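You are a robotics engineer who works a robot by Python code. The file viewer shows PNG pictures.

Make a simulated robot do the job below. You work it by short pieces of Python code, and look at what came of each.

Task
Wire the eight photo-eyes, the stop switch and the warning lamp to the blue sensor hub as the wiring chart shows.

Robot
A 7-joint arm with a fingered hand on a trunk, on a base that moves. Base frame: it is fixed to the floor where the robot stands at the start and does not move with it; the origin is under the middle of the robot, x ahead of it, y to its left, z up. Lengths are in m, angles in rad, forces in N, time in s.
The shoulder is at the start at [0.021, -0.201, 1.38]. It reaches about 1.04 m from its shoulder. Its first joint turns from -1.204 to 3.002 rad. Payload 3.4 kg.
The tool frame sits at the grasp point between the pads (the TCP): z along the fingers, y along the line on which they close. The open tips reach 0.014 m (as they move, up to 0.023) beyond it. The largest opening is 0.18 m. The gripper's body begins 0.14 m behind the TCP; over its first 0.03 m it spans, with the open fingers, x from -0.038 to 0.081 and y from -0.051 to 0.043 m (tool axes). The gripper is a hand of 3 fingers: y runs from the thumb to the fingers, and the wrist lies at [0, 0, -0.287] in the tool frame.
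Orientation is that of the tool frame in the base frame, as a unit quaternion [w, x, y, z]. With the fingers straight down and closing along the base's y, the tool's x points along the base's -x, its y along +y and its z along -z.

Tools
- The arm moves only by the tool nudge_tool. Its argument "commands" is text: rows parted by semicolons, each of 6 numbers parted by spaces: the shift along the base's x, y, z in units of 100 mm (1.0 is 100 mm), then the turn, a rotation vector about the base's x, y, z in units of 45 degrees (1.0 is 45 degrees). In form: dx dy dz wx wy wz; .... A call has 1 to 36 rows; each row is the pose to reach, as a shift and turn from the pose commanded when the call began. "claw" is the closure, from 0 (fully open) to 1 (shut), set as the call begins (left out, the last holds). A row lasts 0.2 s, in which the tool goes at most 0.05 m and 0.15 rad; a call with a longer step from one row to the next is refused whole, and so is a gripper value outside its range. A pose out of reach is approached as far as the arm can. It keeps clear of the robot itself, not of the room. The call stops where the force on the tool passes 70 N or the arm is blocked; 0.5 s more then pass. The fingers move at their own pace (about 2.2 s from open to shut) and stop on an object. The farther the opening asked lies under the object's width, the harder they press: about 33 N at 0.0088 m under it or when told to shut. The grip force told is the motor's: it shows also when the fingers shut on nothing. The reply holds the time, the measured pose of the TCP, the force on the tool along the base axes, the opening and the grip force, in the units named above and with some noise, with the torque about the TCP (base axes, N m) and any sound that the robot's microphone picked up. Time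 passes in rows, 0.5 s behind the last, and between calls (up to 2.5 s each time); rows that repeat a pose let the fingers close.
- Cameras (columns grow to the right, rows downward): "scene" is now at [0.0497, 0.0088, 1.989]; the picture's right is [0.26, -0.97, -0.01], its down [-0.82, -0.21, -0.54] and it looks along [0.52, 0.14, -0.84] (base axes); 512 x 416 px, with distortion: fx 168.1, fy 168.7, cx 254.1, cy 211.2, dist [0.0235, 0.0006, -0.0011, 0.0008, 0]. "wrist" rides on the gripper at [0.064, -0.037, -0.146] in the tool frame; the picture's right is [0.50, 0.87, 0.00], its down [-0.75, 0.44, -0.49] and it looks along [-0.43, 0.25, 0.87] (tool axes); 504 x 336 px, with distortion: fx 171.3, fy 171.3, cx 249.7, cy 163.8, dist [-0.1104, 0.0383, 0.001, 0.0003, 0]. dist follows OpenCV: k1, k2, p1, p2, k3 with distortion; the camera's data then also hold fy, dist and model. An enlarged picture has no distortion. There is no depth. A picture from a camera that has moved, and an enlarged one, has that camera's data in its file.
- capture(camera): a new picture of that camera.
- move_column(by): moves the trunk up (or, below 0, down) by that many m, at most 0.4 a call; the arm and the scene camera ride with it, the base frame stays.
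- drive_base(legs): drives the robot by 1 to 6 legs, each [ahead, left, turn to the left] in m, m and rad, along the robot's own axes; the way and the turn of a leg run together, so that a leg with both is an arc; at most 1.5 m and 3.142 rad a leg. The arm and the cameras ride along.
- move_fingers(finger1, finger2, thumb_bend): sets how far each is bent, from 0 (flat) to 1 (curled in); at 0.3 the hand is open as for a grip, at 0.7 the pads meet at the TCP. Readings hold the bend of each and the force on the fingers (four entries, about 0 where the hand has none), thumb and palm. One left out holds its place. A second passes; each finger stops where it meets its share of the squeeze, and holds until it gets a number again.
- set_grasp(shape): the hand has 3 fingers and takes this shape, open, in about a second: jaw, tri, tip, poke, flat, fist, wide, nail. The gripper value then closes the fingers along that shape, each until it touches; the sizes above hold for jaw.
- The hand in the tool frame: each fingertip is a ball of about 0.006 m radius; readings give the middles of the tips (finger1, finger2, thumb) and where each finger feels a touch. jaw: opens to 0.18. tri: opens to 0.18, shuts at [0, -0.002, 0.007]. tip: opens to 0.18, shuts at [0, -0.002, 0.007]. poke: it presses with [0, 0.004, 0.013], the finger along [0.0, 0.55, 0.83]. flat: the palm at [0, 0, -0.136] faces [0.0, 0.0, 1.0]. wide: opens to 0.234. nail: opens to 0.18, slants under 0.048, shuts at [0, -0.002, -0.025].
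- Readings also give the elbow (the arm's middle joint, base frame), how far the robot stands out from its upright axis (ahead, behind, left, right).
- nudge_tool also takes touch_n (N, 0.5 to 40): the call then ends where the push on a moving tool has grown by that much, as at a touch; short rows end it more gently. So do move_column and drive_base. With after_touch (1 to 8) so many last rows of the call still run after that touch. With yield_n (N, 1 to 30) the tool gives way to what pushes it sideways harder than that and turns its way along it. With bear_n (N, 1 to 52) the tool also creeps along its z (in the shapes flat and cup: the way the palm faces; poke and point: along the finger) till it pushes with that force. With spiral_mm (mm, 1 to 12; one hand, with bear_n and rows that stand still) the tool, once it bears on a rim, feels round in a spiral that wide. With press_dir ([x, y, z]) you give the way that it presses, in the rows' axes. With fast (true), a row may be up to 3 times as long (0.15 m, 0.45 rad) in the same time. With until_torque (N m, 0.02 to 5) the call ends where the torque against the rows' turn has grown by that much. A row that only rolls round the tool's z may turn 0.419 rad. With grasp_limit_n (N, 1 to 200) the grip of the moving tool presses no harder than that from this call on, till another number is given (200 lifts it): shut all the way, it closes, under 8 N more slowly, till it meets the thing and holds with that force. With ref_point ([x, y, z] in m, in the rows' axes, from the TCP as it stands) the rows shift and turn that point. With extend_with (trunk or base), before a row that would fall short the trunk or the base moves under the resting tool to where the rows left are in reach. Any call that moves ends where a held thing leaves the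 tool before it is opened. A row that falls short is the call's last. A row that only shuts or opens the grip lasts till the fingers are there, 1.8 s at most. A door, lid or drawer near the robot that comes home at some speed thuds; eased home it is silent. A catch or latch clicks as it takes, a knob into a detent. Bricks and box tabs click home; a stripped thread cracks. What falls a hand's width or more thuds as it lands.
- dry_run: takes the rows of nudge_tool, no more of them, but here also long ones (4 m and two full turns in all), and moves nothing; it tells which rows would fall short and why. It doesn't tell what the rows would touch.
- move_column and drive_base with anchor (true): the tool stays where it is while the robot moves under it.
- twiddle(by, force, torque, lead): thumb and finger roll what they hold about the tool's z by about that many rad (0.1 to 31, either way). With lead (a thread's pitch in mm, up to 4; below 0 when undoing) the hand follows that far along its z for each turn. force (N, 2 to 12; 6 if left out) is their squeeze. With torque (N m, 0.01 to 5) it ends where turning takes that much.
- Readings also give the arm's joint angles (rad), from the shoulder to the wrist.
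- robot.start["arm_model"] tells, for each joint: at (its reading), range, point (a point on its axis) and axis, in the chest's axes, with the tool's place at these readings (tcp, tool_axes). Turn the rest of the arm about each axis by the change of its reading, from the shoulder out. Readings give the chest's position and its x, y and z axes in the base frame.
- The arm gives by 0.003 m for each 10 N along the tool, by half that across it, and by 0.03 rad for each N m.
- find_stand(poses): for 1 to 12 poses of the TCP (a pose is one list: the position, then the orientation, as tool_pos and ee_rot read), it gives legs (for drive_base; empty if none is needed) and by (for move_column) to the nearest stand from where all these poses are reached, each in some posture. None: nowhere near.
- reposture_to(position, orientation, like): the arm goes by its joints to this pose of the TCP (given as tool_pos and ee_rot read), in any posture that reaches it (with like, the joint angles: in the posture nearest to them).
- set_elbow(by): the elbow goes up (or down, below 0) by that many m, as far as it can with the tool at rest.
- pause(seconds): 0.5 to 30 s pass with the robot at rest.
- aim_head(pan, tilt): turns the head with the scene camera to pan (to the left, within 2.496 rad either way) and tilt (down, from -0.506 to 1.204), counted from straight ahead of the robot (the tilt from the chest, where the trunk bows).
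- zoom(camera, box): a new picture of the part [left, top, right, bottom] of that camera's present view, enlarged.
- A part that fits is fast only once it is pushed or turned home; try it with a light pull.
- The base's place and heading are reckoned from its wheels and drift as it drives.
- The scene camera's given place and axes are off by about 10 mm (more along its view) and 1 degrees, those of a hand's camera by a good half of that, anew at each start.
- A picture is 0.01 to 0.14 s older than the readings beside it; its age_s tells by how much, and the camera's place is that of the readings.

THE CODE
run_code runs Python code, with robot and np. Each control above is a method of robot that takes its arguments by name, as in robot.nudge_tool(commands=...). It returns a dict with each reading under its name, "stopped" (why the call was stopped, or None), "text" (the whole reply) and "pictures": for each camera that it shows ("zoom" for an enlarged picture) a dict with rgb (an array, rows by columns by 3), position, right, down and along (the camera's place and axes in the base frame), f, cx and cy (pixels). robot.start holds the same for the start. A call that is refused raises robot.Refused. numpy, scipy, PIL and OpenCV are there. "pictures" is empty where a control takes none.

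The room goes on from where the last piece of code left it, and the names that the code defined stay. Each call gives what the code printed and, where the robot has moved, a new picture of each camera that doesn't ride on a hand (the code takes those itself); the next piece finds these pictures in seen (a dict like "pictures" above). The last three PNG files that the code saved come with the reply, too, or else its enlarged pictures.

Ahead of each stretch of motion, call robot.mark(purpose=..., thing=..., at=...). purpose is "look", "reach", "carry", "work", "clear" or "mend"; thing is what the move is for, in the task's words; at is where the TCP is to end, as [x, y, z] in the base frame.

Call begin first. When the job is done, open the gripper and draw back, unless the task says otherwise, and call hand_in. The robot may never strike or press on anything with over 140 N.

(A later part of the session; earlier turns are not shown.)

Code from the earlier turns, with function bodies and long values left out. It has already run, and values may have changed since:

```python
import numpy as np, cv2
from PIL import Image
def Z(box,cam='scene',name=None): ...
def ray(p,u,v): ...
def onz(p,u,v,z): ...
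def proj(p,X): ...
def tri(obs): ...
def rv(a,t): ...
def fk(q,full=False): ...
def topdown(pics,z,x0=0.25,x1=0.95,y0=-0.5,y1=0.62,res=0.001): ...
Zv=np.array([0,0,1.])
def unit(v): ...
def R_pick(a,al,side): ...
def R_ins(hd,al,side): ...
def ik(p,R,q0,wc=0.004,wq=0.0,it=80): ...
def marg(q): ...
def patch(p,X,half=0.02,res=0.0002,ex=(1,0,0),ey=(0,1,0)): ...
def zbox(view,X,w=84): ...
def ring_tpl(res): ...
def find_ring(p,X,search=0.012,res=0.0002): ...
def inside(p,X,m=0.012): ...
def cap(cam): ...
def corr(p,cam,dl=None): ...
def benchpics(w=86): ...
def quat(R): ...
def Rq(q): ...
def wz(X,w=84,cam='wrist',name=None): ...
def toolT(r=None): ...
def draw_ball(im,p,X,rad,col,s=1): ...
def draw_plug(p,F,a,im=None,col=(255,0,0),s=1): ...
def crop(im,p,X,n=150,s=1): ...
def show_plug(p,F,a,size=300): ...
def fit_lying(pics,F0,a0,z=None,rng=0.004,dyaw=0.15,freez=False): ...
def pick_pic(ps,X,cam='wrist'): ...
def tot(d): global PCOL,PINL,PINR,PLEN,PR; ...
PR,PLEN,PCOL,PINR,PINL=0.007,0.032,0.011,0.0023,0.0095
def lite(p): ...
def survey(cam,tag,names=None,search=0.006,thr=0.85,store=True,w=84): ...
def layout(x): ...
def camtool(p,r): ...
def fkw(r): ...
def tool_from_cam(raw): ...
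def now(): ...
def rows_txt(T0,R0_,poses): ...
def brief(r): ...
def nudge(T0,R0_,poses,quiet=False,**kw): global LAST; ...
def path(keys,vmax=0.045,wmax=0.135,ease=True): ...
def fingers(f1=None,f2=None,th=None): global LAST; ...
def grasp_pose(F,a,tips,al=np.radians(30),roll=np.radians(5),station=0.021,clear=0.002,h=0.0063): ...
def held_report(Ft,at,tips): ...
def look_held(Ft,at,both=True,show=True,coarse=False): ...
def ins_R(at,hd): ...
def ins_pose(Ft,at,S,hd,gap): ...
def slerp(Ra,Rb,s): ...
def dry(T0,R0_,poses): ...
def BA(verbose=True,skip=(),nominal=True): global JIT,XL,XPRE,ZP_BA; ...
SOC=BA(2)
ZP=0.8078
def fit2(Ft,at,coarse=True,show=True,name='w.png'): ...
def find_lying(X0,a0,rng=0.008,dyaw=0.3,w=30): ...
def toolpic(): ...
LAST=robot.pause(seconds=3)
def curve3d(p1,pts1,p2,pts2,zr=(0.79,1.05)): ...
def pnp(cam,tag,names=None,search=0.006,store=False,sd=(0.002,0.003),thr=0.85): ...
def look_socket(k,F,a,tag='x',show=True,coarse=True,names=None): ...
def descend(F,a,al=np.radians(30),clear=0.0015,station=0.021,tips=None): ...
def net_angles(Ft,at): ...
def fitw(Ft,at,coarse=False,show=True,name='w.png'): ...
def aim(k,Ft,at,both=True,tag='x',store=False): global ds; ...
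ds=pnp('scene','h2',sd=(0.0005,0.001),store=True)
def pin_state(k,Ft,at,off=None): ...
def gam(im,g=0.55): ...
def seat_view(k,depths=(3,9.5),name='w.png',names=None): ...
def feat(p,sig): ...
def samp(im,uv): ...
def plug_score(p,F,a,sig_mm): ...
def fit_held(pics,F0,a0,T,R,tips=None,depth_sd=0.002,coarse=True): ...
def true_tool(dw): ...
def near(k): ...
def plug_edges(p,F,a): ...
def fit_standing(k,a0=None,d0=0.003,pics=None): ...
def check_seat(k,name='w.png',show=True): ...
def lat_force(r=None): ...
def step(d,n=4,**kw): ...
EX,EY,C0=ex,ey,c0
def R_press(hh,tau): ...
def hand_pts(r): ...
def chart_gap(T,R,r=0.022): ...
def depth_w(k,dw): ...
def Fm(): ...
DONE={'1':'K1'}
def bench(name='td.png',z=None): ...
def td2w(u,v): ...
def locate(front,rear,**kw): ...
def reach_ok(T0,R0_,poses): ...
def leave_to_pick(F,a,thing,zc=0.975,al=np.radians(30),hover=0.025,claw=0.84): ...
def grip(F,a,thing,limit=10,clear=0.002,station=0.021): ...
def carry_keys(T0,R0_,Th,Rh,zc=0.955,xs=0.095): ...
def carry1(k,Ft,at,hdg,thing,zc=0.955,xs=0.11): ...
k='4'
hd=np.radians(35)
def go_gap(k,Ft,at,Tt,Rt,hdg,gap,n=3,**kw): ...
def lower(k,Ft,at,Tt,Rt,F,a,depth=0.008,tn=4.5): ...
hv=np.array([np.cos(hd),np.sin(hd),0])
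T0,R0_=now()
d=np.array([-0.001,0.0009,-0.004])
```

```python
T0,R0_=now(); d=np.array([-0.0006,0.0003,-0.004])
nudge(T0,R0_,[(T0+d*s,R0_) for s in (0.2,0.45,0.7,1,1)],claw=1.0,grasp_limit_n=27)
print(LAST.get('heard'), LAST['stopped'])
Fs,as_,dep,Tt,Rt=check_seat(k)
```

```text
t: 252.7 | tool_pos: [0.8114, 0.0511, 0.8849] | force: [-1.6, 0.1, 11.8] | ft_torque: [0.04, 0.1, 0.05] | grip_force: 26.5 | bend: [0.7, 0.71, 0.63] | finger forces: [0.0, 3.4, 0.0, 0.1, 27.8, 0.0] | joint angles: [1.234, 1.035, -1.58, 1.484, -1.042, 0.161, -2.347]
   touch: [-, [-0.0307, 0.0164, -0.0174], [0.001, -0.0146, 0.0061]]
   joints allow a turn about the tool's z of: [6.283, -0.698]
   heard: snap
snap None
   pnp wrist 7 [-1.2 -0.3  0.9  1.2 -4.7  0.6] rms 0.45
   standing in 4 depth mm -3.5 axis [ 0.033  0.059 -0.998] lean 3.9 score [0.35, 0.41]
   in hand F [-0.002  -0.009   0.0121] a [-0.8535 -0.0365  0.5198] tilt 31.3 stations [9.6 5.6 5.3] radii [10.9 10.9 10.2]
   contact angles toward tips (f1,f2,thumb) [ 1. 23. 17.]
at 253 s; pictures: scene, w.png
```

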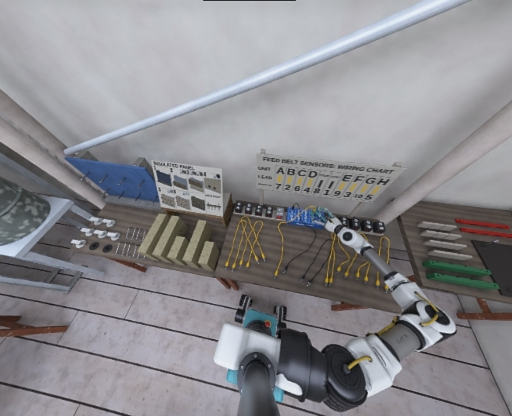

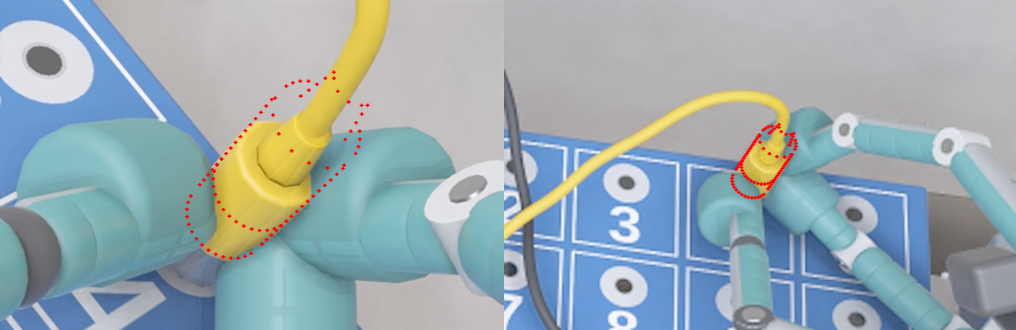

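```python
T0,R0_=now(); d=np.array([0.0028,0.0,0.012])
robot.mark(purpose='work',thing='light pull on plug in port 4',at=(T0+d*0.4).tolist())
nudge(T0,R0_,[(T0+d*s,R0_) for s in (0.4,0.75,1,1)],claw=1.0,grasp_limit_n=18)
dw=pnp('wrist','x',names=near(k)); Fs,as_,dep,sc_,q=depth_w(k,dw); print(dep,sc_,as_)
Image.fromarray(draw_plug(q,Fs,as_,gam(q['rgb']))).save('w.png')
```

```text
t: 253.9 | tool_pos: [0.8138, 0.0509, 0.8881] | force: [-1.7, 0.3, -2.9] | ft_torque: [-0.04, 0.0, 0.0] | grip_force: 18.4 | bend: [0.7, 0.71, 0.63] | finger forces: [0.0, 0.0, 0.0, 0.0, 17.6, 0.0] | joint angles: [1.271, 1.038, -1.611, 1.487, -1.065, 0.171, -2.309]
   touch: [-, -, [0.0014, -0.0162, 0.0074]]
   joints allow a turn about the tool's z of: [6.283, -0.873]
   pnp wrist 7 [ 0.3  1.1  0.5 -0.4 -2.2 -1.2] rms 0.39
8.760256587531224 0.40144358746767395 [-0.0756  0.0045 -0.9971]
at 254 s; pictures: scene, w.png
```

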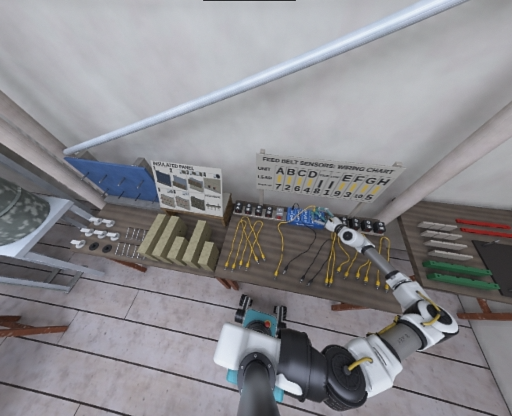

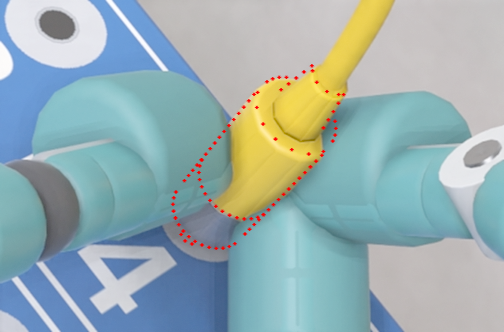

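```python
DONE['4']='L4'
F,a=locate((404,562),(403,530))
Tg,Rg=leave_to_pick(F,a,'yellow lead plug for photo-eye D')
fingers(0.70,0.70,0.61)
s1=wz(SOC['7']-EX*0.02,44,'scene',name='s.png')
p=toolpic(); Image.fromarray(p['rgb']).save('w.png')
```

```text
scene fit [0.3865 0.2189 0.8078] [-0.9945  0.1046  0.    ] 0.34
chart gap 48 rows 18
t: 259.7 | tool_pos: [0.4086, 0.2048, 0.8432] | force: [0.2, -0.1, 1.0] | ft_torque: [0.03, 0.01, 0.0] | grip_force: 0.1 | bend: [0.63, 0.64, 0.63] | finger forces: [0.0, 0.0, 0.1, 0.1, 0.0, 0.0] | joint angles: [1.693, 0.469, -2.016, 1.688, -1.093, 1.429, -0.365]
   joints allow a turn about the tool's z of: [3.665, -2.618]
t: 260.8 | tool_pos: [0.4086, 0.2048, 0.8432] | force: [-0.2, -0.3, 0.1] | mean force: [-0.2, 0.07, -0.14] | ft_torque: [0.0, 0.03, -0.02] | grip_force: 0.0 | bend: [0.7, 0.69, 0.61] | finger forces: [0.1, 0.0, 0.0, 0.0, 0.0, 0.0] | joint angles: [1.693, 0.469, -2.016, 1.688, -1.093, 1.429, -0.365]
   tips [[0.0065, 0.0038, 0.0068], [-0.0075, 0.0042, 0.0081], [0.0003, -0.0271, 0.0074]] gap 0.016
at 261 s; pictures: scene, s.png, w.png
```

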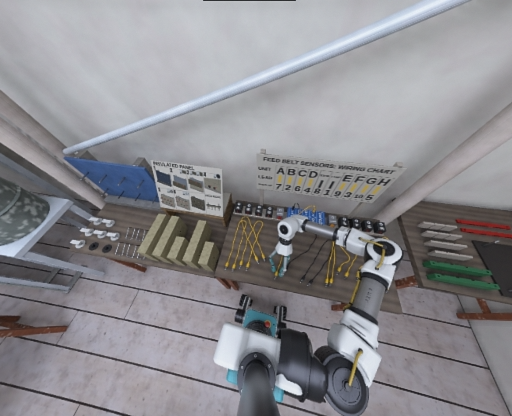

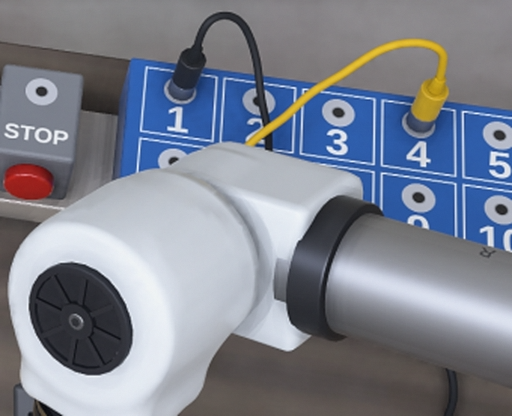

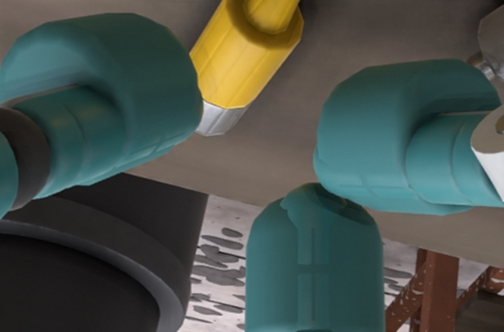

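```python
pw=corr(wz(F-a*0.012),'wrist'); ps=corr(wz(F-a*0.012,24,'scene'),'scene',ds)
F2,a2,s=fit_lying([pw,ps],F,a,rng=0.006,dyaw=0.25); print(F2,a2,s,[plug_score(q,F2,a2,0.25) for q in (pw,ps)])
F3,a3,s=fit_lying([pw],F,a,rng=0.006,dyaw=0.25); print(F3,a3,s)
Image.fromarray(np.hstack([draw_plug(pw,F3,a3)[:332],draw_plug(ps,F3,a3)[42:374]])).save('w.png')
```

```text
[0.3862 0.2191 0.8078] [-0.9959  0.09    0.    ] 0.39416009842527466 [np.float64(0.4186957190881487), np.float64(0.31626366095421576)]
[0.3852 0.2194 0.8078] [-0.9965  0.0837  0.    ] 0.46300080330747
at 261 s; pictures: w.png
```

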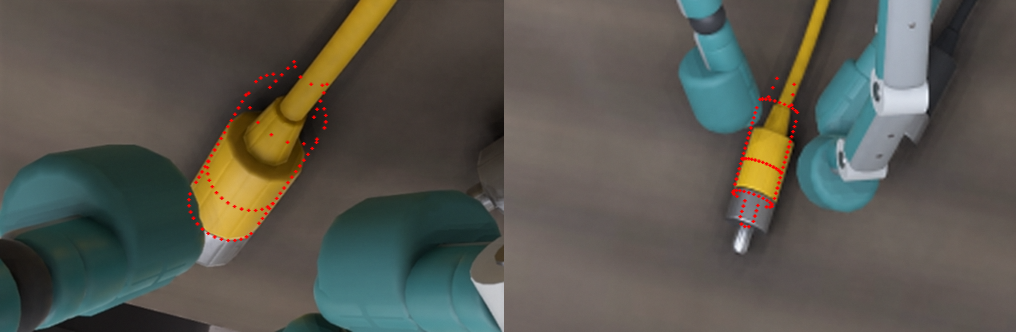

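```python
F2,a2,s=fit_lying([pw,ps],F+a*0.010,a,rng=0.004,dyaw=0.15); print(F2,a2,s,[plug_score(q,F2,a2,0.25) for q in (pw,ps)])
F3,a3,s=fit_lying([pw],F2,a2,rng=0.002,dyaw=0.15); print(F3,a3,s)
Image.fromarray(np.hstack([draw_plug(pw,F2,a2)[:332],draw_plug(ps,F2,a2)[42:374]])).save('w.png')
```

```text
[0.3753 0.22   0.8078] [-0.9963  0.0864  0.    ] 0.5963032732848618 [np.float64(0.5572792394993684), np.float64(0.5871012361672528)]
[0.375  0.2201 0.8078] [-0.9962  0.0874  0.    ] 0.5956146947864641
at 261 s; pictures: w.png
```

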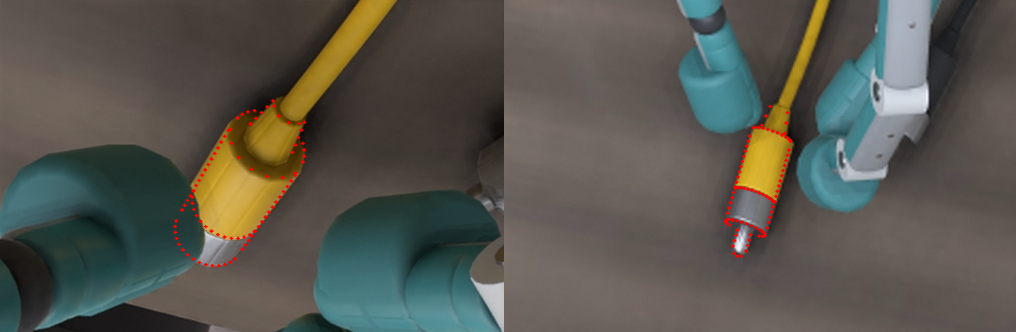

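```python
def find_lying(X0,a0,rng=0.006,dyaw=0.3,w=30):
    sp=corr(wz(X0,w,'scene'),'scene',ds); a0=unit([a0[0],a0[1],0]); X0=np.array([X0[0],X0[1],ZP])
    F,a,s=fit_lying([sp],X0,a0,rng=rng,dyaw=dyaw)
    for sh in (0.011,-0.011):
        r=fit_lying([sp],F+a*sh,a,rng=0.002,dyaw=0)
        if r[2]>s: F,a,s=r
    print('scene fit',F,a,round(s,2))
    Image.fromarray(draw_plug(sp,F,a)).save('s.png')
    if s<0.38: raise RuntimeError('poor fit')
    return F,a
F,a=F3,a3
Ft,at=grip(F,a,'yellow lead plug for photo-eye D',station=0.023)
```

```text
wrist fit [0.3751 0.2201 0.8078] [-0.9962  0.0865  0.    ] 0.59 shift [ 0.2 -0.   0. ]
stopped: stopped in row 9: the force on the tool changed by as much as was asked; the commanded pose now lies on the row's line, as far along as the tool got | t: 263.3 | tool_pos: [0.401, 0.2081, 0.8189] | force: [0.1, -0.1, 1.6] | ft_torque: [0.06, -0.02, -0.04] | grip_force: 0.8 | bend: [0.7, 0.7, 0.61] | finger forces: [0.0, 0.1, 0.1, 0.0, 1.7, 0.0] | joint angles: [1.653, 0.454, -2.028, 1.681, -1.124, 1.398, -0.365]
   touch: [-, -, [0.0034, -0.0286, 0.0147]]
   joints allow a turn about the tool's z of: [3.665, -2.618]
   stopped in row 9: the force on the tool changed by as much as was asked; the commanded pose now lies on the row's line, as far along as the tool got
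   off [ 0.7 -0.2  2.2]
t: 264.6 | tool_pos: [0.4007, 0.2068, 0.8197] | force: [-0.3, -0.4, -0.5] | mean force: [-0.15, -0.01, 0.37] | ft_torque: [0.01, 0.03, 0.0] | grip_force: 7.8 | bend: [0.7, 0.71, 0.63] | finger forces: [0.0, 0.0, 0.0, 0.1, 6.8, 0.1] | joint angles: [1.651, 0.454, -2.03, 1.681, -1.126, 1.398, -0.365]
   touch: [-, -, [-0.0003, -0.0167, 0.0075]]
   joints allow a turn about the tool's z of: [3.665, -2.618]
   in hand F [-0.0195 -0.0101  0.02  ] a [-0.8742 -0.0225  0.4851] tilt 29.0 stations [26.8 19.5 23.1] radii [11.2 11.7 11.6]
   score 0.46
   contact angles toward tips (f1,f2,thumb) [-5. 15. 12.]
at 265 s; pictures: scene, w.png
```

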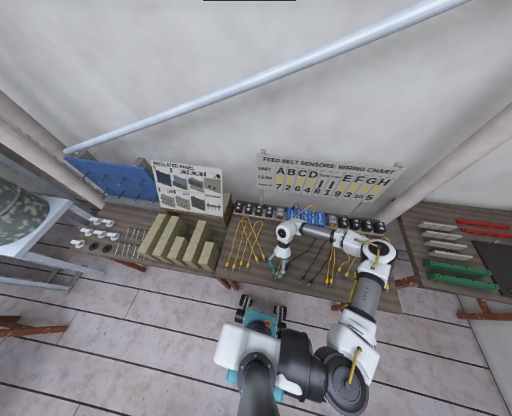

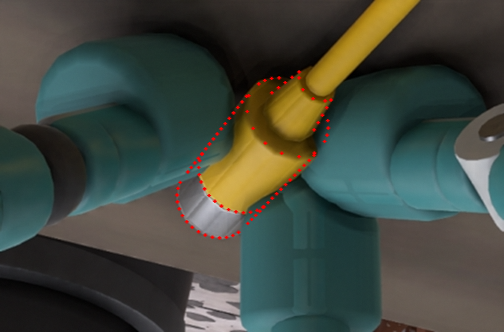

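```python
k='D'; hd=np.radians(42)
Ft,at=carry1(k,Ft,at,hd,'yellow lead plug for photo-eye D')
```

```text
t: 269.6 | tool_pos: [0.6705, 0.3223, 0.9567] | force: [0.3, 0.4, 0.4] | ft_torque: [-0.03, 0.01, -0.01] | grip_force: 7.0 | bend: [0.7, 0.71, 0.63] | finger forces: [0.0, 0.1, 0.0, 0.1, 6.4, 0.0] | joint angles: [1.742, 0.679, -1.845, 2.066, -2.627, 0.67, -0.321]
   touch: [-, -, [0.0002, -0.0152, 0.0073]]
   joints allow a turn about the tool's z of: [5.236, -3.142]
   in hand F [-0.0196 -0.0104  0.0203] a [-0.8827 -0.0348  0.4687] tilt 27.9 stations [27.2 19.8 23.1] radii [11.2 12.  11.7]
   score 0.48
   contact angles toward tips (f1,f2,thumb) [-1. 18. 15.]
   turned in hand by 1.3
at 270 s; pictures: scene, w.png
```

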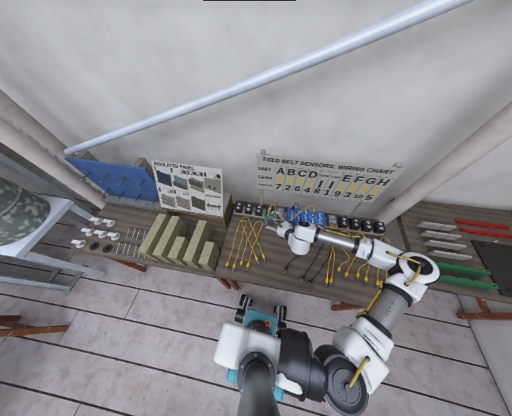

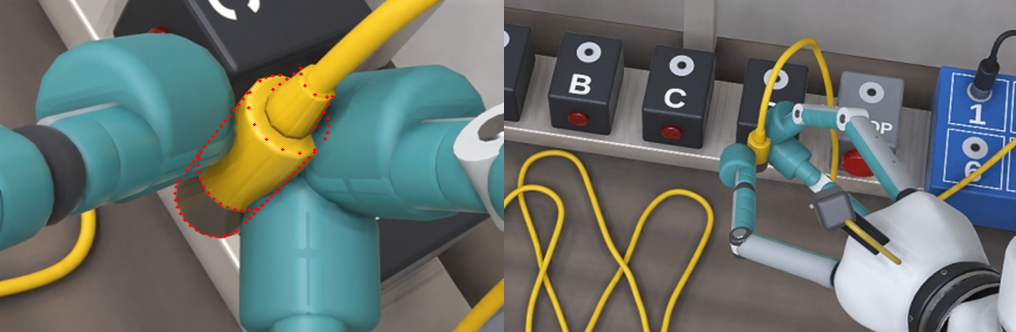

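```python
def hover(k,Ft,at,hdg,thing,gap=0.009):
    T0,R0_=now(); Th,Rh=ins_pose(Ft,at,SOC[k],hdg,gap)
    m=T0+(Th-T0)*np.array([0.75,0.75,0.35])
    poses=path([(T0,R0_),(m,slerp(R0_,Rh,0.8)),(Th,Rh)],vmax=0.022,wmax=0.08)
    if not reach_ok(T0,R0_,poses): raise RuntimeError('reach')
    robot.mark(purpose='carry',thing=thing,at=Th.tolist())
    nudge(T0,R0_,poses)
    if LAST['stopped']: raise RuntimeError('stopped')
    return aim(k,Ft,at)
Ft,at,Tt,Rt,F,a=hover(k,Ft,at,hd,'yellow lead plug for photo-eye D')
```

```text
t: 271.7 | tool_pos: [0.7799, 0.3301, 0.9094] | force: [0.0, -0.2, -0.8] | ft_torque: [0.0, -0.02, 0.03] | grip_force: 7.0 | bend: [0.7, 0.71, 0.63] | finger forces: [0.0, 0.1, 0.0, 0.0, 6.5, 0.1] | joint angles: [1.703, 0.538, -1.922, 1.656, -2.59, 0.377, -0.417]
   touch: [-, -, [-0.0005, -0.017, 0.0065]]
   joints allow a turn about the tool's z of: [5.411, -2.967]
   pnp wrist 3 [-1.  -0.2 -0.3  0.9 -1.  -0.2] rms 0.28
   wrist only: tip-hole [0.3 1.7 7.4] axis [ 0.019  0.017 -1.   ] score 0.44
   both: tip-hole [0.9 1.4 6.6] axis [ 0.017  0.001 -1.   ] score [0.44, 0.43]
   in hand F [-0.0203 -0.01    0.0216] a [-0.8781 -0.0219  0.4781] tilt 28.6 stations [28.3 20.9 24.5] radii [11.1 12.  12. ]
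at 272 s; pictures: scene, w.png
```

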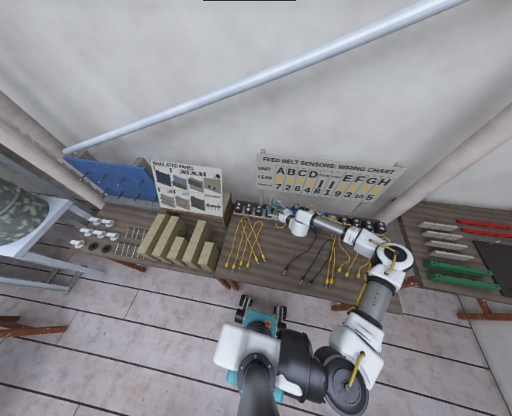

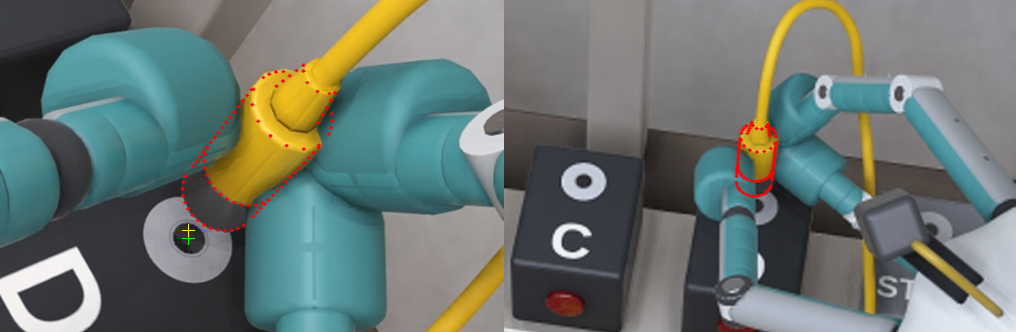

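```python
robot.mark(purpose='carry',thing='yellow lead plug for photo-eye D',at=ins_pose(Ft,at,SOC[k],hd,-0.004)[0].tolist())
go_gap(k,Ft,at,Tt,Rt,hd,0.002,n=2)
Ft,at,Tt,Rt,F,a=aim(k,Ft,at)
e=(F+a*PINL-SOC[k])
if np.linalg.norm(e[:2])<0.0012:
    lower(k,Ft,at,Tt,Rt,F,a)
    Fs,as_,dep,Tt,Rt=check_seat(k)
```

```text
t: 272.5 | tool_pos: [0.779, 0.3288, 0.9049] | force: [0.6, 0.2, -0.6] | ft_torque: [0.02, 0.0, -0.04] | grip_force: 7.3 | bend: [0.7, 0.71, 0.63] | finger forces: [0.0, 0.0, 0.0, 0.1, 6.5, 0.0] | joint angles: [1.705, 0.531, -1.927, 1.656, -2.569, 0.396, -0.412]
   touch: [-, -, [0.0002, -0.0163, 0.0072]]
   joints allow a turn about the tool's z of: [5.411, -2.967]
   pnp wrist 4 [-0.9 -0.7  0.5  1.2 -1.  -1.5] rms 0.29
   wrist only: tip-hole [-0.4  0.5  1.8] axis [-0.005 -0.004 -1.   ] score 0.46
   both: tip-hole [-0.8  0.3  2.4] axis [-0.006 -0.004 -1.   ] score [0.44, 0.42]
   in hand F [-0.02   -0.01    0.0211] a [-0.8796 -0.0224  0.4753] tilt 28.4 stations [27.8 20.4 24. ] radii [11.1 12.  11.9]
stopped: stopped in row 7: the force on the tool changed by as much as was asked; the commanded pose now lies on the row's line, as far along as the tool got | t: 274.6 | tool_pos: [0.779, 0.3292, 0.8986] | force: [-0.2, -0.3, 1.5] | ft_torque: [0.03, 0.02, 0.02] | grip_force: 9.9 | bend: [0.7, 0.71, 0.63] | finger forces: [0.1, 0.1, 0.0, 0.0, 9.2, 0.0] | joint angles: [1.686, 0.532, -1.918, 1.648, -2.581, 0.393, -0.415]
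   touch: [-, -, [-0.0007, -0.0164, 0.007]]
   joints allow a turn about the tool's z of: [5.411, -2.967]
   stopped in row 7: the force on the tool changed by as much as was asked; the commanded pose now lies on the row's line, as far along as the tool got
   stopped: stopped in row 7: the force on the tool changed by as much as was asked; the commanded pose now lies on the row's line, as far along as the tool got
   pnp wrist 4 [-1.4 -1.1  1.1  1.8 -1.3 -0.1] rms 0.41
   standing in D depth mm 4.1 axis [-0.001  0.016 -1.   ] lean 0.9 score [0.42, 0.41]
   in hand F [-0.0194 -0.0099  0.0211] a [-0.8706 -0.0316  0.4909] tilt 29.4 stations [27.4 20.1 23.4] radii [11.3 12.5 11.6]
   contact angles toward tips (f1,f2,thumb) [-1. 20. 15.]
at 275 s; pictures: scene, w.png
```

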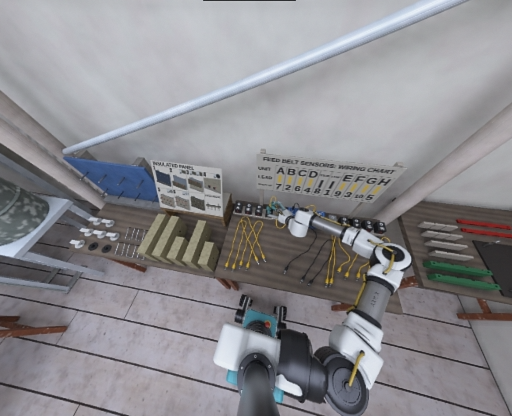

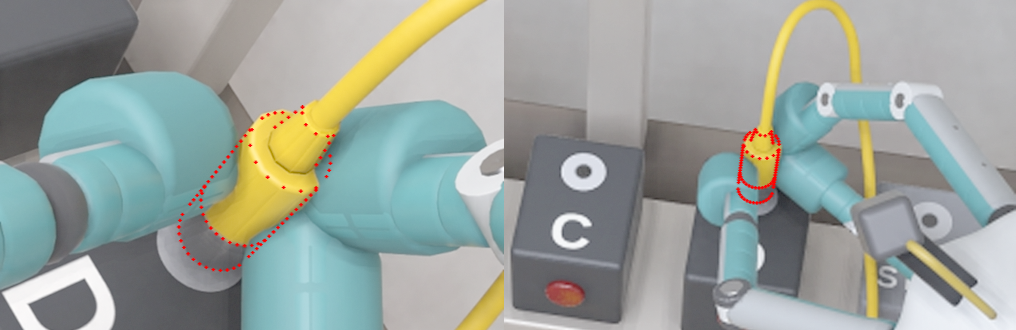

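```python
def press(k,hdg,stages=((0.008,20),(0.0065,27),(0.003,27),(0.003,30))):
    hv=np.array([np.cos(hdg),np.sin(hdg),0]); lv=np.array([-hv[1],hv[0],0]); tot=np.zeros(3); snap=False
    T0,R0_=now(); robot.mark(purpose='work',thing='press plug home in socket '+k,at=(T0-Zv*0.007).tolist())
    for i,(dz,lim) in enumerate(stages):
        T0,R0_=now(); f=Fm()
        d=-Zv*dz+(-hv*0.17+lv*0.10)*dz+(np.clip(f*[1,1,0]*0.0003,-0.0006,0.0006) if i else 0)
        n=max(2,int(np.ceil(dz/0.002)))
        nudge(T0,R0_,[(T0+d*s,R0_) for s in np.arange(1,n+1)/n],claw=1.0,grasp_limit_n=lim); tot+=d
        if 'snap' in str(LAST.get('heard')): snap=True; break
        if LAST['stopped'] or LAST['finger forces'][4]<8 or Fm()[2]>19: break
    print('   snap',snap,'total',(tot*1000).round(1)); return snap,tot
snap,tot=press(k,hd)
dw=pnp('wrist','x',names=near(k)); Fs,as_,dep,sc_,q=depth_w(k,dw); print(dep,sc_,as_)
Image.fromarray(draw_plug(q,Fs,as_,gam(q['rgb']))).save('w.png')
```

```text
t: 275.7 | tool_pos: [0.778, 0.3294, 0.8956] | force: [-0.4, -0.2, 8.2] | ft_torque: [0.09, 0.06, -0.01] | grip_force: 19.5 | bend: [0.7, 0.71, 0.63] | finger forces: [0.0, 0.1, 0.0, 0.0, 19.7, 0.1] | joint angles: [1.667, 0.536, -1.906, 1.648, -2.599, 0.394, -0.414]
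   touch: [-, -, [0.0005, -0.0147, 0.0055]]
   joints allow a turn about the tool's z of: [5.411, -2.967]
t: 277.0 | tool_pos: [0.7772, 0.3297, 0.8896] | force: [0.2, 0.4, 10.7] | ft_torque: [0.1, -0.03, -0.01] | grip_force: 27.2 | bend: [0.7, 0.71, 0.63] | finger forces: [0.0, 0.0, 0.1, 0.1, 26.8, 0.1] | joint angles: [1.62, 0.548, -1.859, 1.641, -2.583, 0.401, -0.476]
   touch: [-, -, [0.0012, -0.0141, 0.0044]]
   joints allow a turn about the tool's z of: [5.585, -2.967]
   heard: snap
   snap True total [ -2.9  -0.6 -14.5]
   pnp wrist 4 [-1.1 -0.3 -0.1  1.2 -1.   0.4] rms 0.27
10.292730729101121 0.3917151304059367 [ 0.0448  0.0263 -0.9986]
at 277 s; pictures: scene, w.png
```

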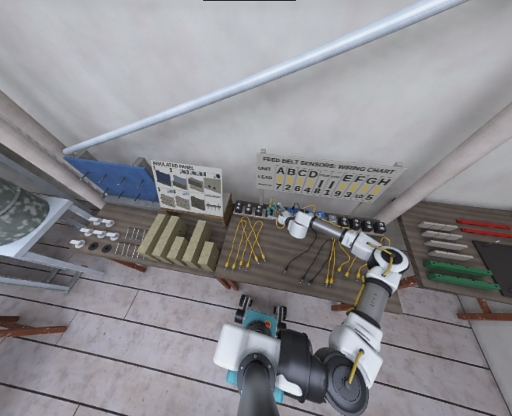

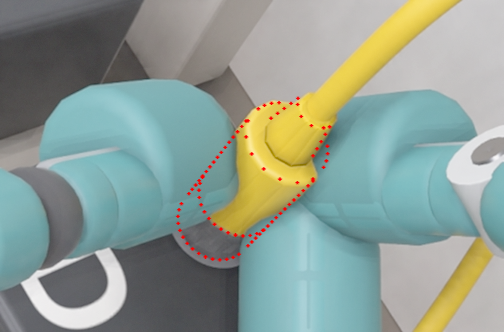

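```python
def pull(k,tot):
    T0,R0_=now(); f=Fm(); dz=(f[2]+3.0)*0.00082; d=-tot*[1,1,0]*0.9+Zv*dz
    robot.mark(purpose='work',thing='light pull on plug in socket '+k,at=(T0+d*0.4).tolist())
    nudge(T0,R0_,[(T0+d*s,R0_) for s in (0.4,0.75,1)],claw=1.0,grasp_limit_n=18)
    dw=pnp('wrist','x',names=near(k)); Fs,as_,dep,sc_,q=depth_w(k,dw); print('   pull',Fm(),'depth',round(dep,1),round(sc_,2),as_)
    Image.fromarray(draw_plug(q,Fs,as_,gam(q['rgb']))).save('w.png'); return Fm()[2],dep
pull(k,tot)
out=bench('td.png')
```

```text
t: 278.2 | tool_pos: [0.7798, 0.3275, 0.8925] | force: [-0.6, 0.1, -5.4] | ft_torque: [-0.07, 0.0, -0.01] | grip_force: 14.1 | bend: [0.7, 0.71, 0.63] | finger forces: [0.1, 0.1, 0.1, 0.1, 11.9, 0.0] | joint angles: [1.646, 0.545, -1.874, 1.641, -2.55, 0.401, -0.487]
   touch: [-, -, [0.0007, -0.0152, 0.0069]]
   joints allow a turn about the tool's z of: [5.411, -2.967]
   pnp wrist 4 [-1.4  0.4  0.2  2.2 -2.2 -0.6] rms 0.27
   pull [-0.6  0.1 -5.4] depth 9.6 0.39 [-0.0718 -0.0165 -0.9973]
at 278 s; pictures: scene, w.png, td.png
```

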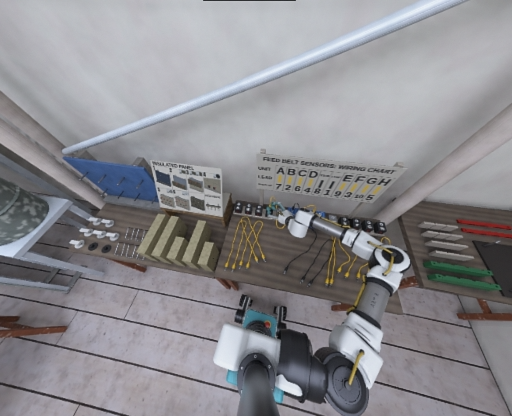

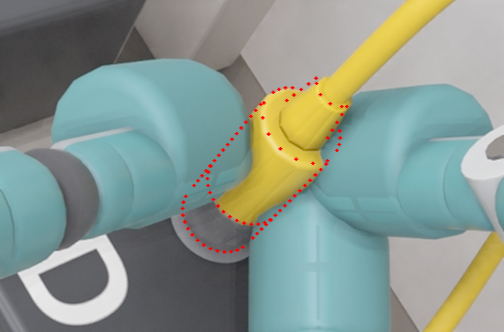

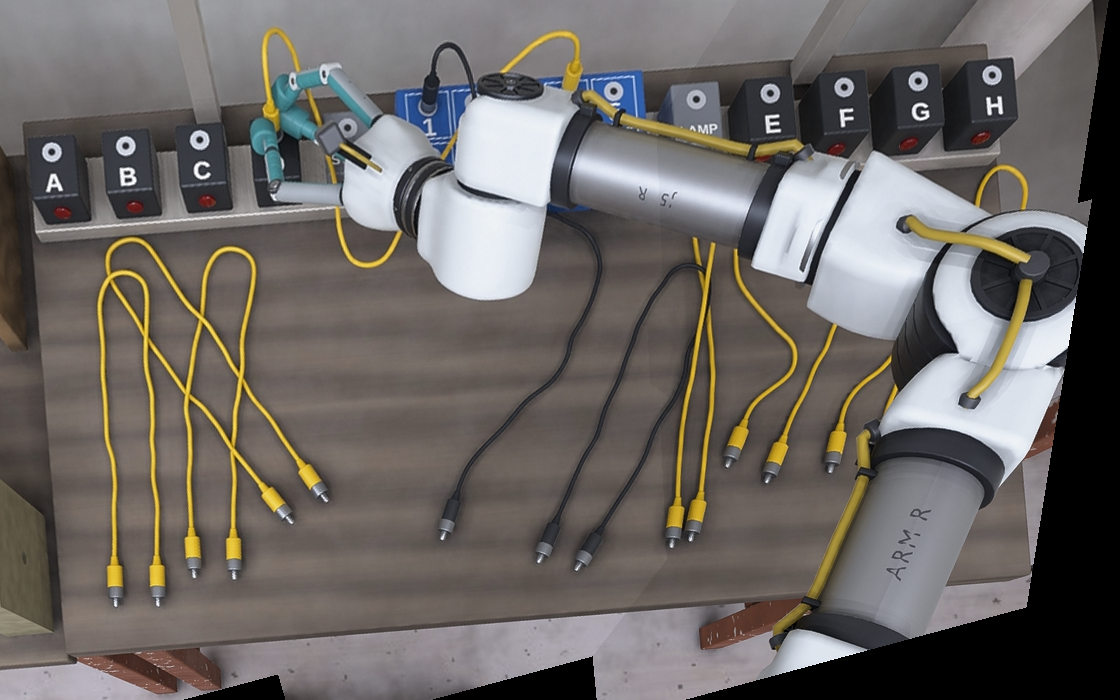

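```python
DONE['D']='L4'
a1=wz([0.62,0.46,0.805],40,'scene'); a2=wz([0.53,0.40,0.805],40,'scene')
Image.fromarray(cv2.resize(np.hstack([gam(a1['rgb'],0.8),gam(a2['rgb'],0.8)]),None,fx=1.4,fy=1.4,interpolation=cv2.INTER_CUBIC)).save('w.png')
F,a=locate((234,568),(234,536))
```

```text
scene fit [0.3791 0.3856 0.8078] [-0.9997 -0.0244  0.    ] 0.6
at 278 s; pictures: w.png, s.png
```

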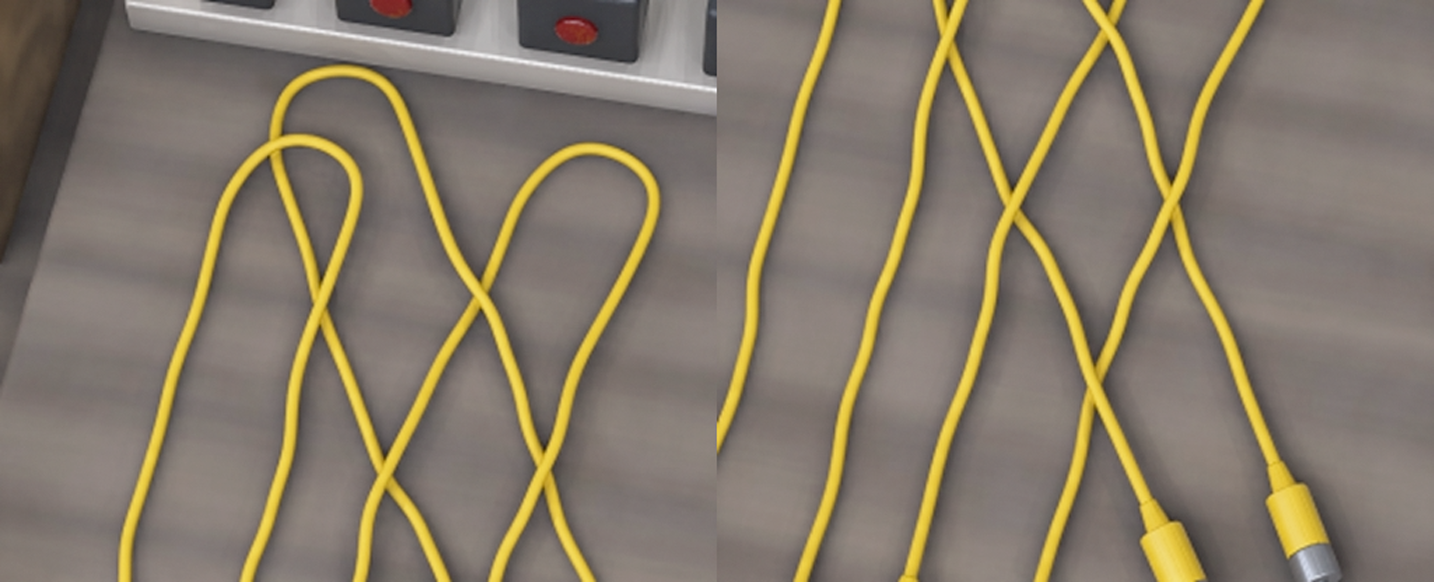

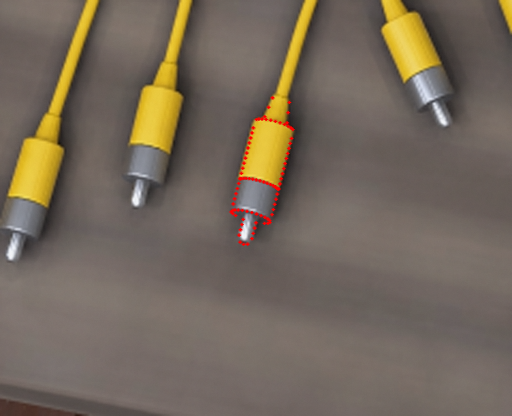

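```python
ims=[]
for uv in [(203,323),(186,395),(242,387),(232,447),(147,340),(112,275)]:
    X=td2w(*uv); X[2]=0.805; p=wz(X,12,'scene'); ims.append(cv2.resize(gam(p['rgb'],0.9),(400,325)))
Image.fromarray(np.vstack([np.hstack(ims[:3]),np.hstack(ims[3:])])).save('w.png')
```

```text
at 278 s; pictures: w.png
```

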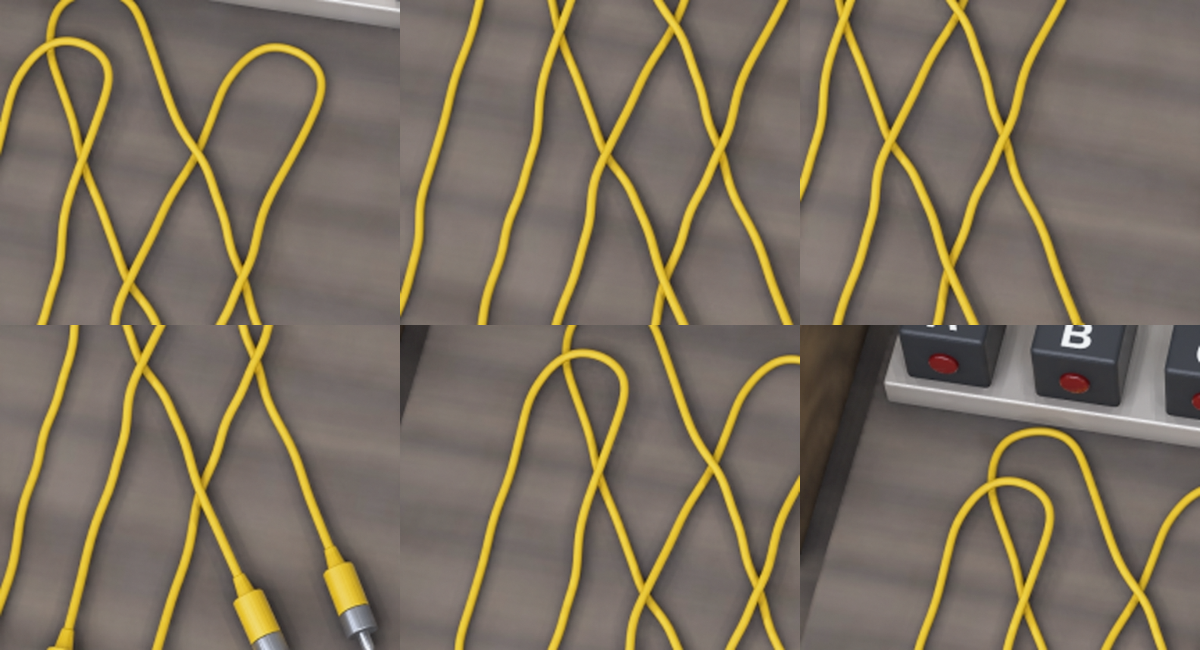

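```python
ims=[]
for uv in [(203,323),(186,395),(242,387),(232,447),(147,340),(112,275)]:
    X=td2w(*uv); X[2]=0.805; acc=[]
    for i in range(3):
        p=corr(wz(X,12,'scene'),'scene',ds); acc.append(p['rgb'].astype(float))
    im=np.mean(acc,0).astype(np.uint8); u,v=proj(p,X)[0].astype(int)
    ims.append(cv2.resize(im[v-50:v+50,u-50:u+50],(400,400),interpolation=cv2.INTER_CUBIC))
Image.fromarray(np.vstack([np.hstack(ims[:3]),np.hstack(ims[3:])])).save('w.png')
```

```text
at 278 s; pictures: w.png
```

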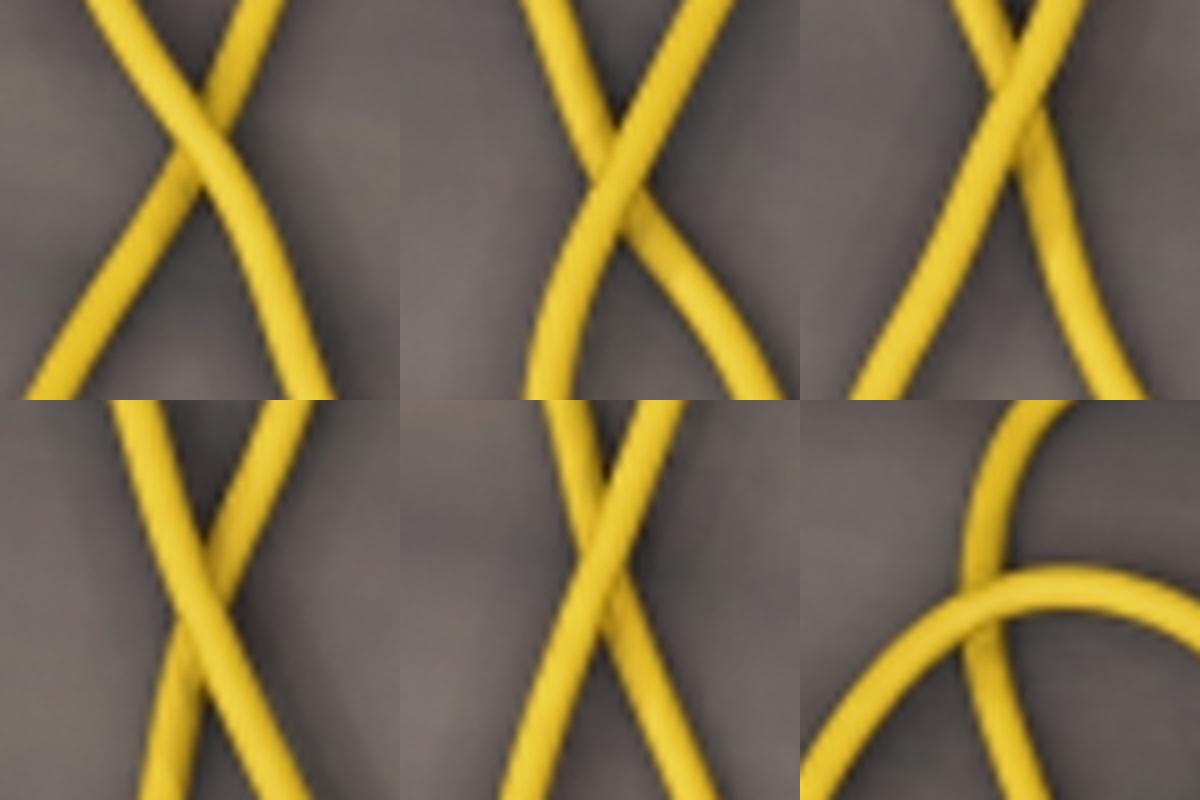

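```python
F,a=locate((114,595),(114,563))
Tg,Rg=leave_to_pick(F,a,'yellow lead plug for photo-eye B')
fingers(0.70,0.70,0.61)
def refit(F,a):
    pw=corr(wz(F-a*0.012),'wrist'); best=None
    for sh in (0,0.011,-0.011):
        r=fit_lying([pw],F+a*sh,a,rng=0.004 if sh==0 else 0.002,dyaw=0.15 if sh==0 else 0)
        if best is None or r[2]>best[2]: best=r
    F2,a2,s=best; print('hover fit',F2,a2,round(s,2),'shift',((F2-F)*1000).round(1)); Image.fromarray(draw_plug(pw,F2,a2)).save('w.png'); return F2,a2,s
F2,a2,s=refit(F,a)
s1=wz(SOC['6']-EX*0.03,60,'scene',name='s.png')
```

```text
scene fit [0.3516 0.5041 0.8078] [-0.9993 -0.0361  0.    ] 0.6
chart gap 50 rows 18
t: 284.3 | tool_pos: [0.3747, 0.4972, 0.8424] | force: [-0.3, 1.0, -0.1] | ft_torque: [-0.03, 0.0, 0.01] | grip_force: 0.1 | bend: [0.64, 0.63, 0.63] | finger forces: [0.0, 0.0, 0.0, 0.0, 0.1, 0.0] | joint angles: [1.569, -0.286, -1.904, 1.052, -1.002, 1.532, -0.323]
   joints allow a turn about the tool's z of: [3.491, -2.618]
t: 285.5 | tool_pos: [0.3749, 0.497, 0.8427] | force: [-0.4, 0.4, -0.8] | mean force: [0.12, 0.14, 0.17] | ft_torque: [0.01, -0.01, -0.01] | grip_force: 0.0 | bend: [0.69, 0.7, 0.61] | finger forces: [0.1, 0.1, 0.1, 0.1, 0.0, 0.1] | joint angles: [1.569, -0.286, -1.904, 1.054, -1.002, 1.532, -0.323]
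   tips [[0.0071, 0.0041, 0.007], [-0.0064, 0.0041, 0.007], [0.0001, -0.0264, 0.0068]] gap 0.016
hover fit [0.3526 0.5053 0.8078] [-0.9992 -0.0409  0.    ] 0.69 shift [1.  1.2 0. ]
at 286 s; pictures: scene, w.png, s.png
```

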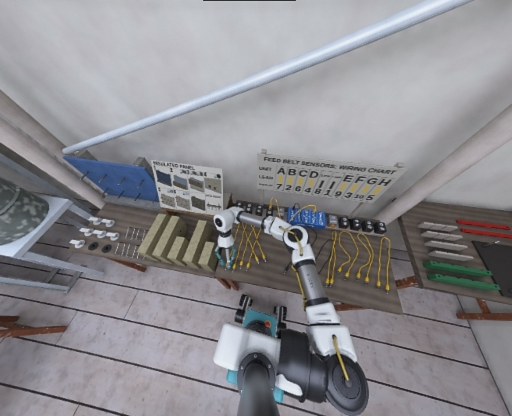

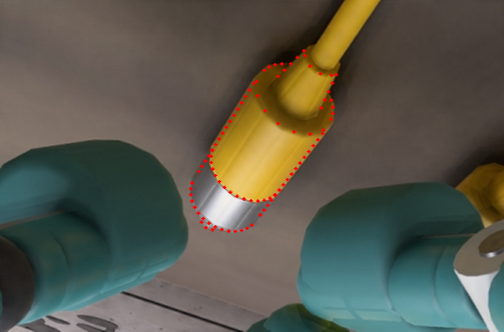

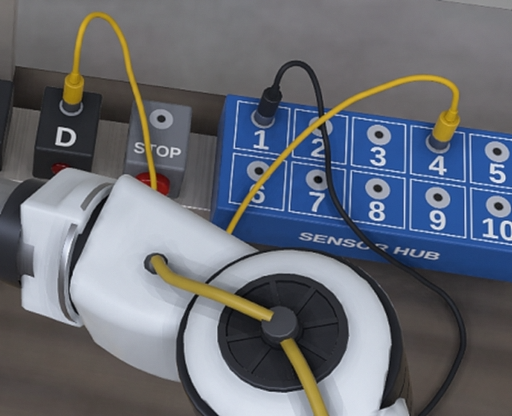

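```python
Ft,at=grip(F2,a2,'yellow lead plug for photo-eye B',station=0.023)
k='B'; hd=np.radians(45)
T0,R0_=now(); Th,Rh=ins_pose(Ft,at,SOC[k],hd,0.010); keys=carry_keys(T0,R0_,Th,Rh,0.955,0.11)
poses=path([(T0,R0_)]+keys+[(Th,Rh)],vmax=0.03,wmax=0.11); print(reach_ok(T0,R0_,poses))
```

```text
wrist fit [0.3526 0.5053 0.8078] [-0.9991 -0.0432  0.    ] 0.69 shift [-0. -0.  0.]
stopped: stopped in row 10: the force on the tool changed by as much as was asked; the commanded pose now lies on the row's line, as far along as the tool got | t: 288.1 | tool_pos: [0.3801, 0.495, 0.8181] | force: [1.0, -0.9, 2.5] | ft_torque: [0.11, -0.03, -0.04] | grip_force: 1.0 | bend: [0.7, 0.7, 0.62] | finger forces: [0.0, 0.0, 0.0, 0.1, 2.7, 0.0] | joint angles: [1.527, -0.302, -1.932, 0.997, -1.016, 1.531, -0.36]
   touch: [-, -, [0.0046, -0.028, 0.0151]]
   joints allow a turn about the tool's z of: [3.491, -2.618]
   stopped in row 10: the force on the tool changed by as much as was asked; the commanded pose now lies on the row's line, as far along as the tool got
   off [-0.5 -1.1  2. ]
t: 289.4 | tool_pos: [0.3784, 0.4952, 0.8168] | force: [-0.7, 0.2, 0.3] | mean force: [-0.07, 0.08, 0.69] | ft_torque: [0.01, -0.01, 0.0] | grip_force: 10.6 | bend: [0.7, 0.71, 0.63] | finger forces: [0.0, 0.0, 0.0, 0.1, 9.4, 0.0] | joint angles: [1.524, -0.302, -1.934, 0.995, -1.018, 1.531, -0.361]
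   touch: [-, -, [0.0012, -0.0173, 0.0068]]
   joints allow a turn about the tool's z of: [3.491, -2.618]
   in hand F [-0.0189 -0.0101  0.0194] a [-0.8666 -0.0179  0.4987] tilt 29.9 stations [26.  18.7 22.4] radii [11.5 11.8 11.4]
   score 0.46
   contact angles toward tips (f1,f2,thumb) [-8. 13.  9.]
True
at 289 s; pictures: scene, w.png
```

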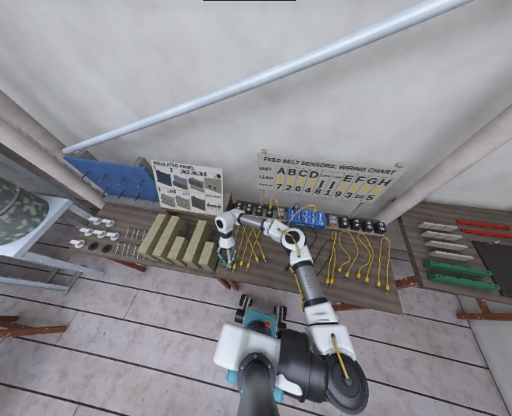

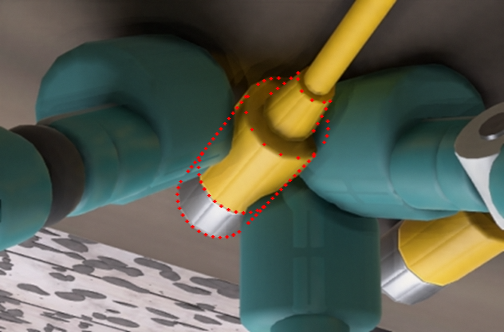

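```python
Ft,at=carry1(k,Ft,at,hd,'yellow lead plug for photo-eye B')
```

```text
t: 294.9 | tool_pos: [0.6573, 0.4611, 0.9576] | force: [1.0, 0.2, -0.8] | ft_torque: [0.03, -0.03, 0.01] | grip_force: 10.0 | bend: [0.7, 0.71, 0.63] | finger forces: [0.0, 0.1, 0.0, 0.1, 8.5, 0.0] | joint angles: [1.899, 0.258, -1.955, 1.904, -2.628, 0.724, -0.037]
   touch: [-, -, [0.0014, -0.0175, 0.0075]]
   joints allow a turn about the tool's z of: [4.887, -3.665]
   in hand F [-0.0185 -0.0101  0.0199] a [-0.8687 -0.0186  0.4951] tilt 29.7 stations [25.9 18.6 22.3] radii [11.4 12.  11.5]
   score 0.44
   contact angles toward tips (f1,f2,thumb) [-5. 16. 13.]
   turned in hand by 0.1
at 295 s; pictures: scene, w.png
```

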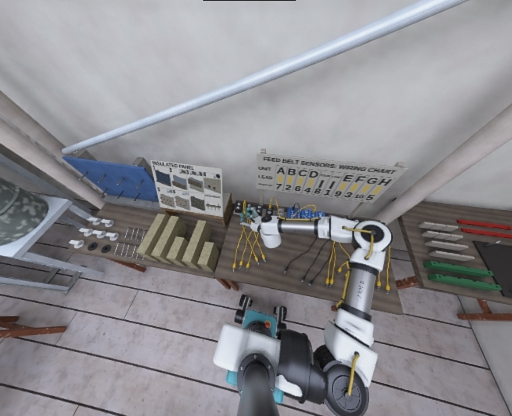

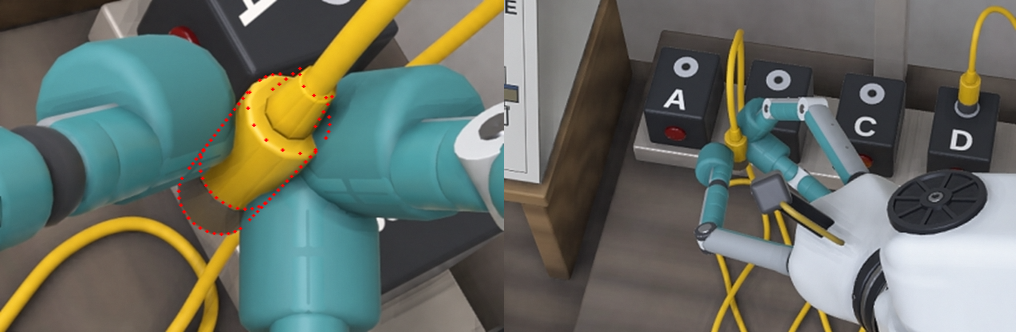

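```python
w0=corr(cap('wrist'),'wrist'); T,R=now()
pw=corr(Z([170,0,504,222],'wrist'),'wrist'); ps=corr(wz(SOC[k]-EX*0.05+Zv*0.04,30,'scene'),'scene',ds)
Image.fromarray(cv2.resize(pw['rgb'],None,fx=2,fy=2,interpolation=cv2.INTER_CUBIC)).save('w.png'); Image.fromarray(cv2.resize(ps['rgb'],None,fx=2,fy=2,interpolation=cv2.INTER_CUBIC)).save('s.png')
```

```text
at 295 s; pictures: w.png, s.png
```

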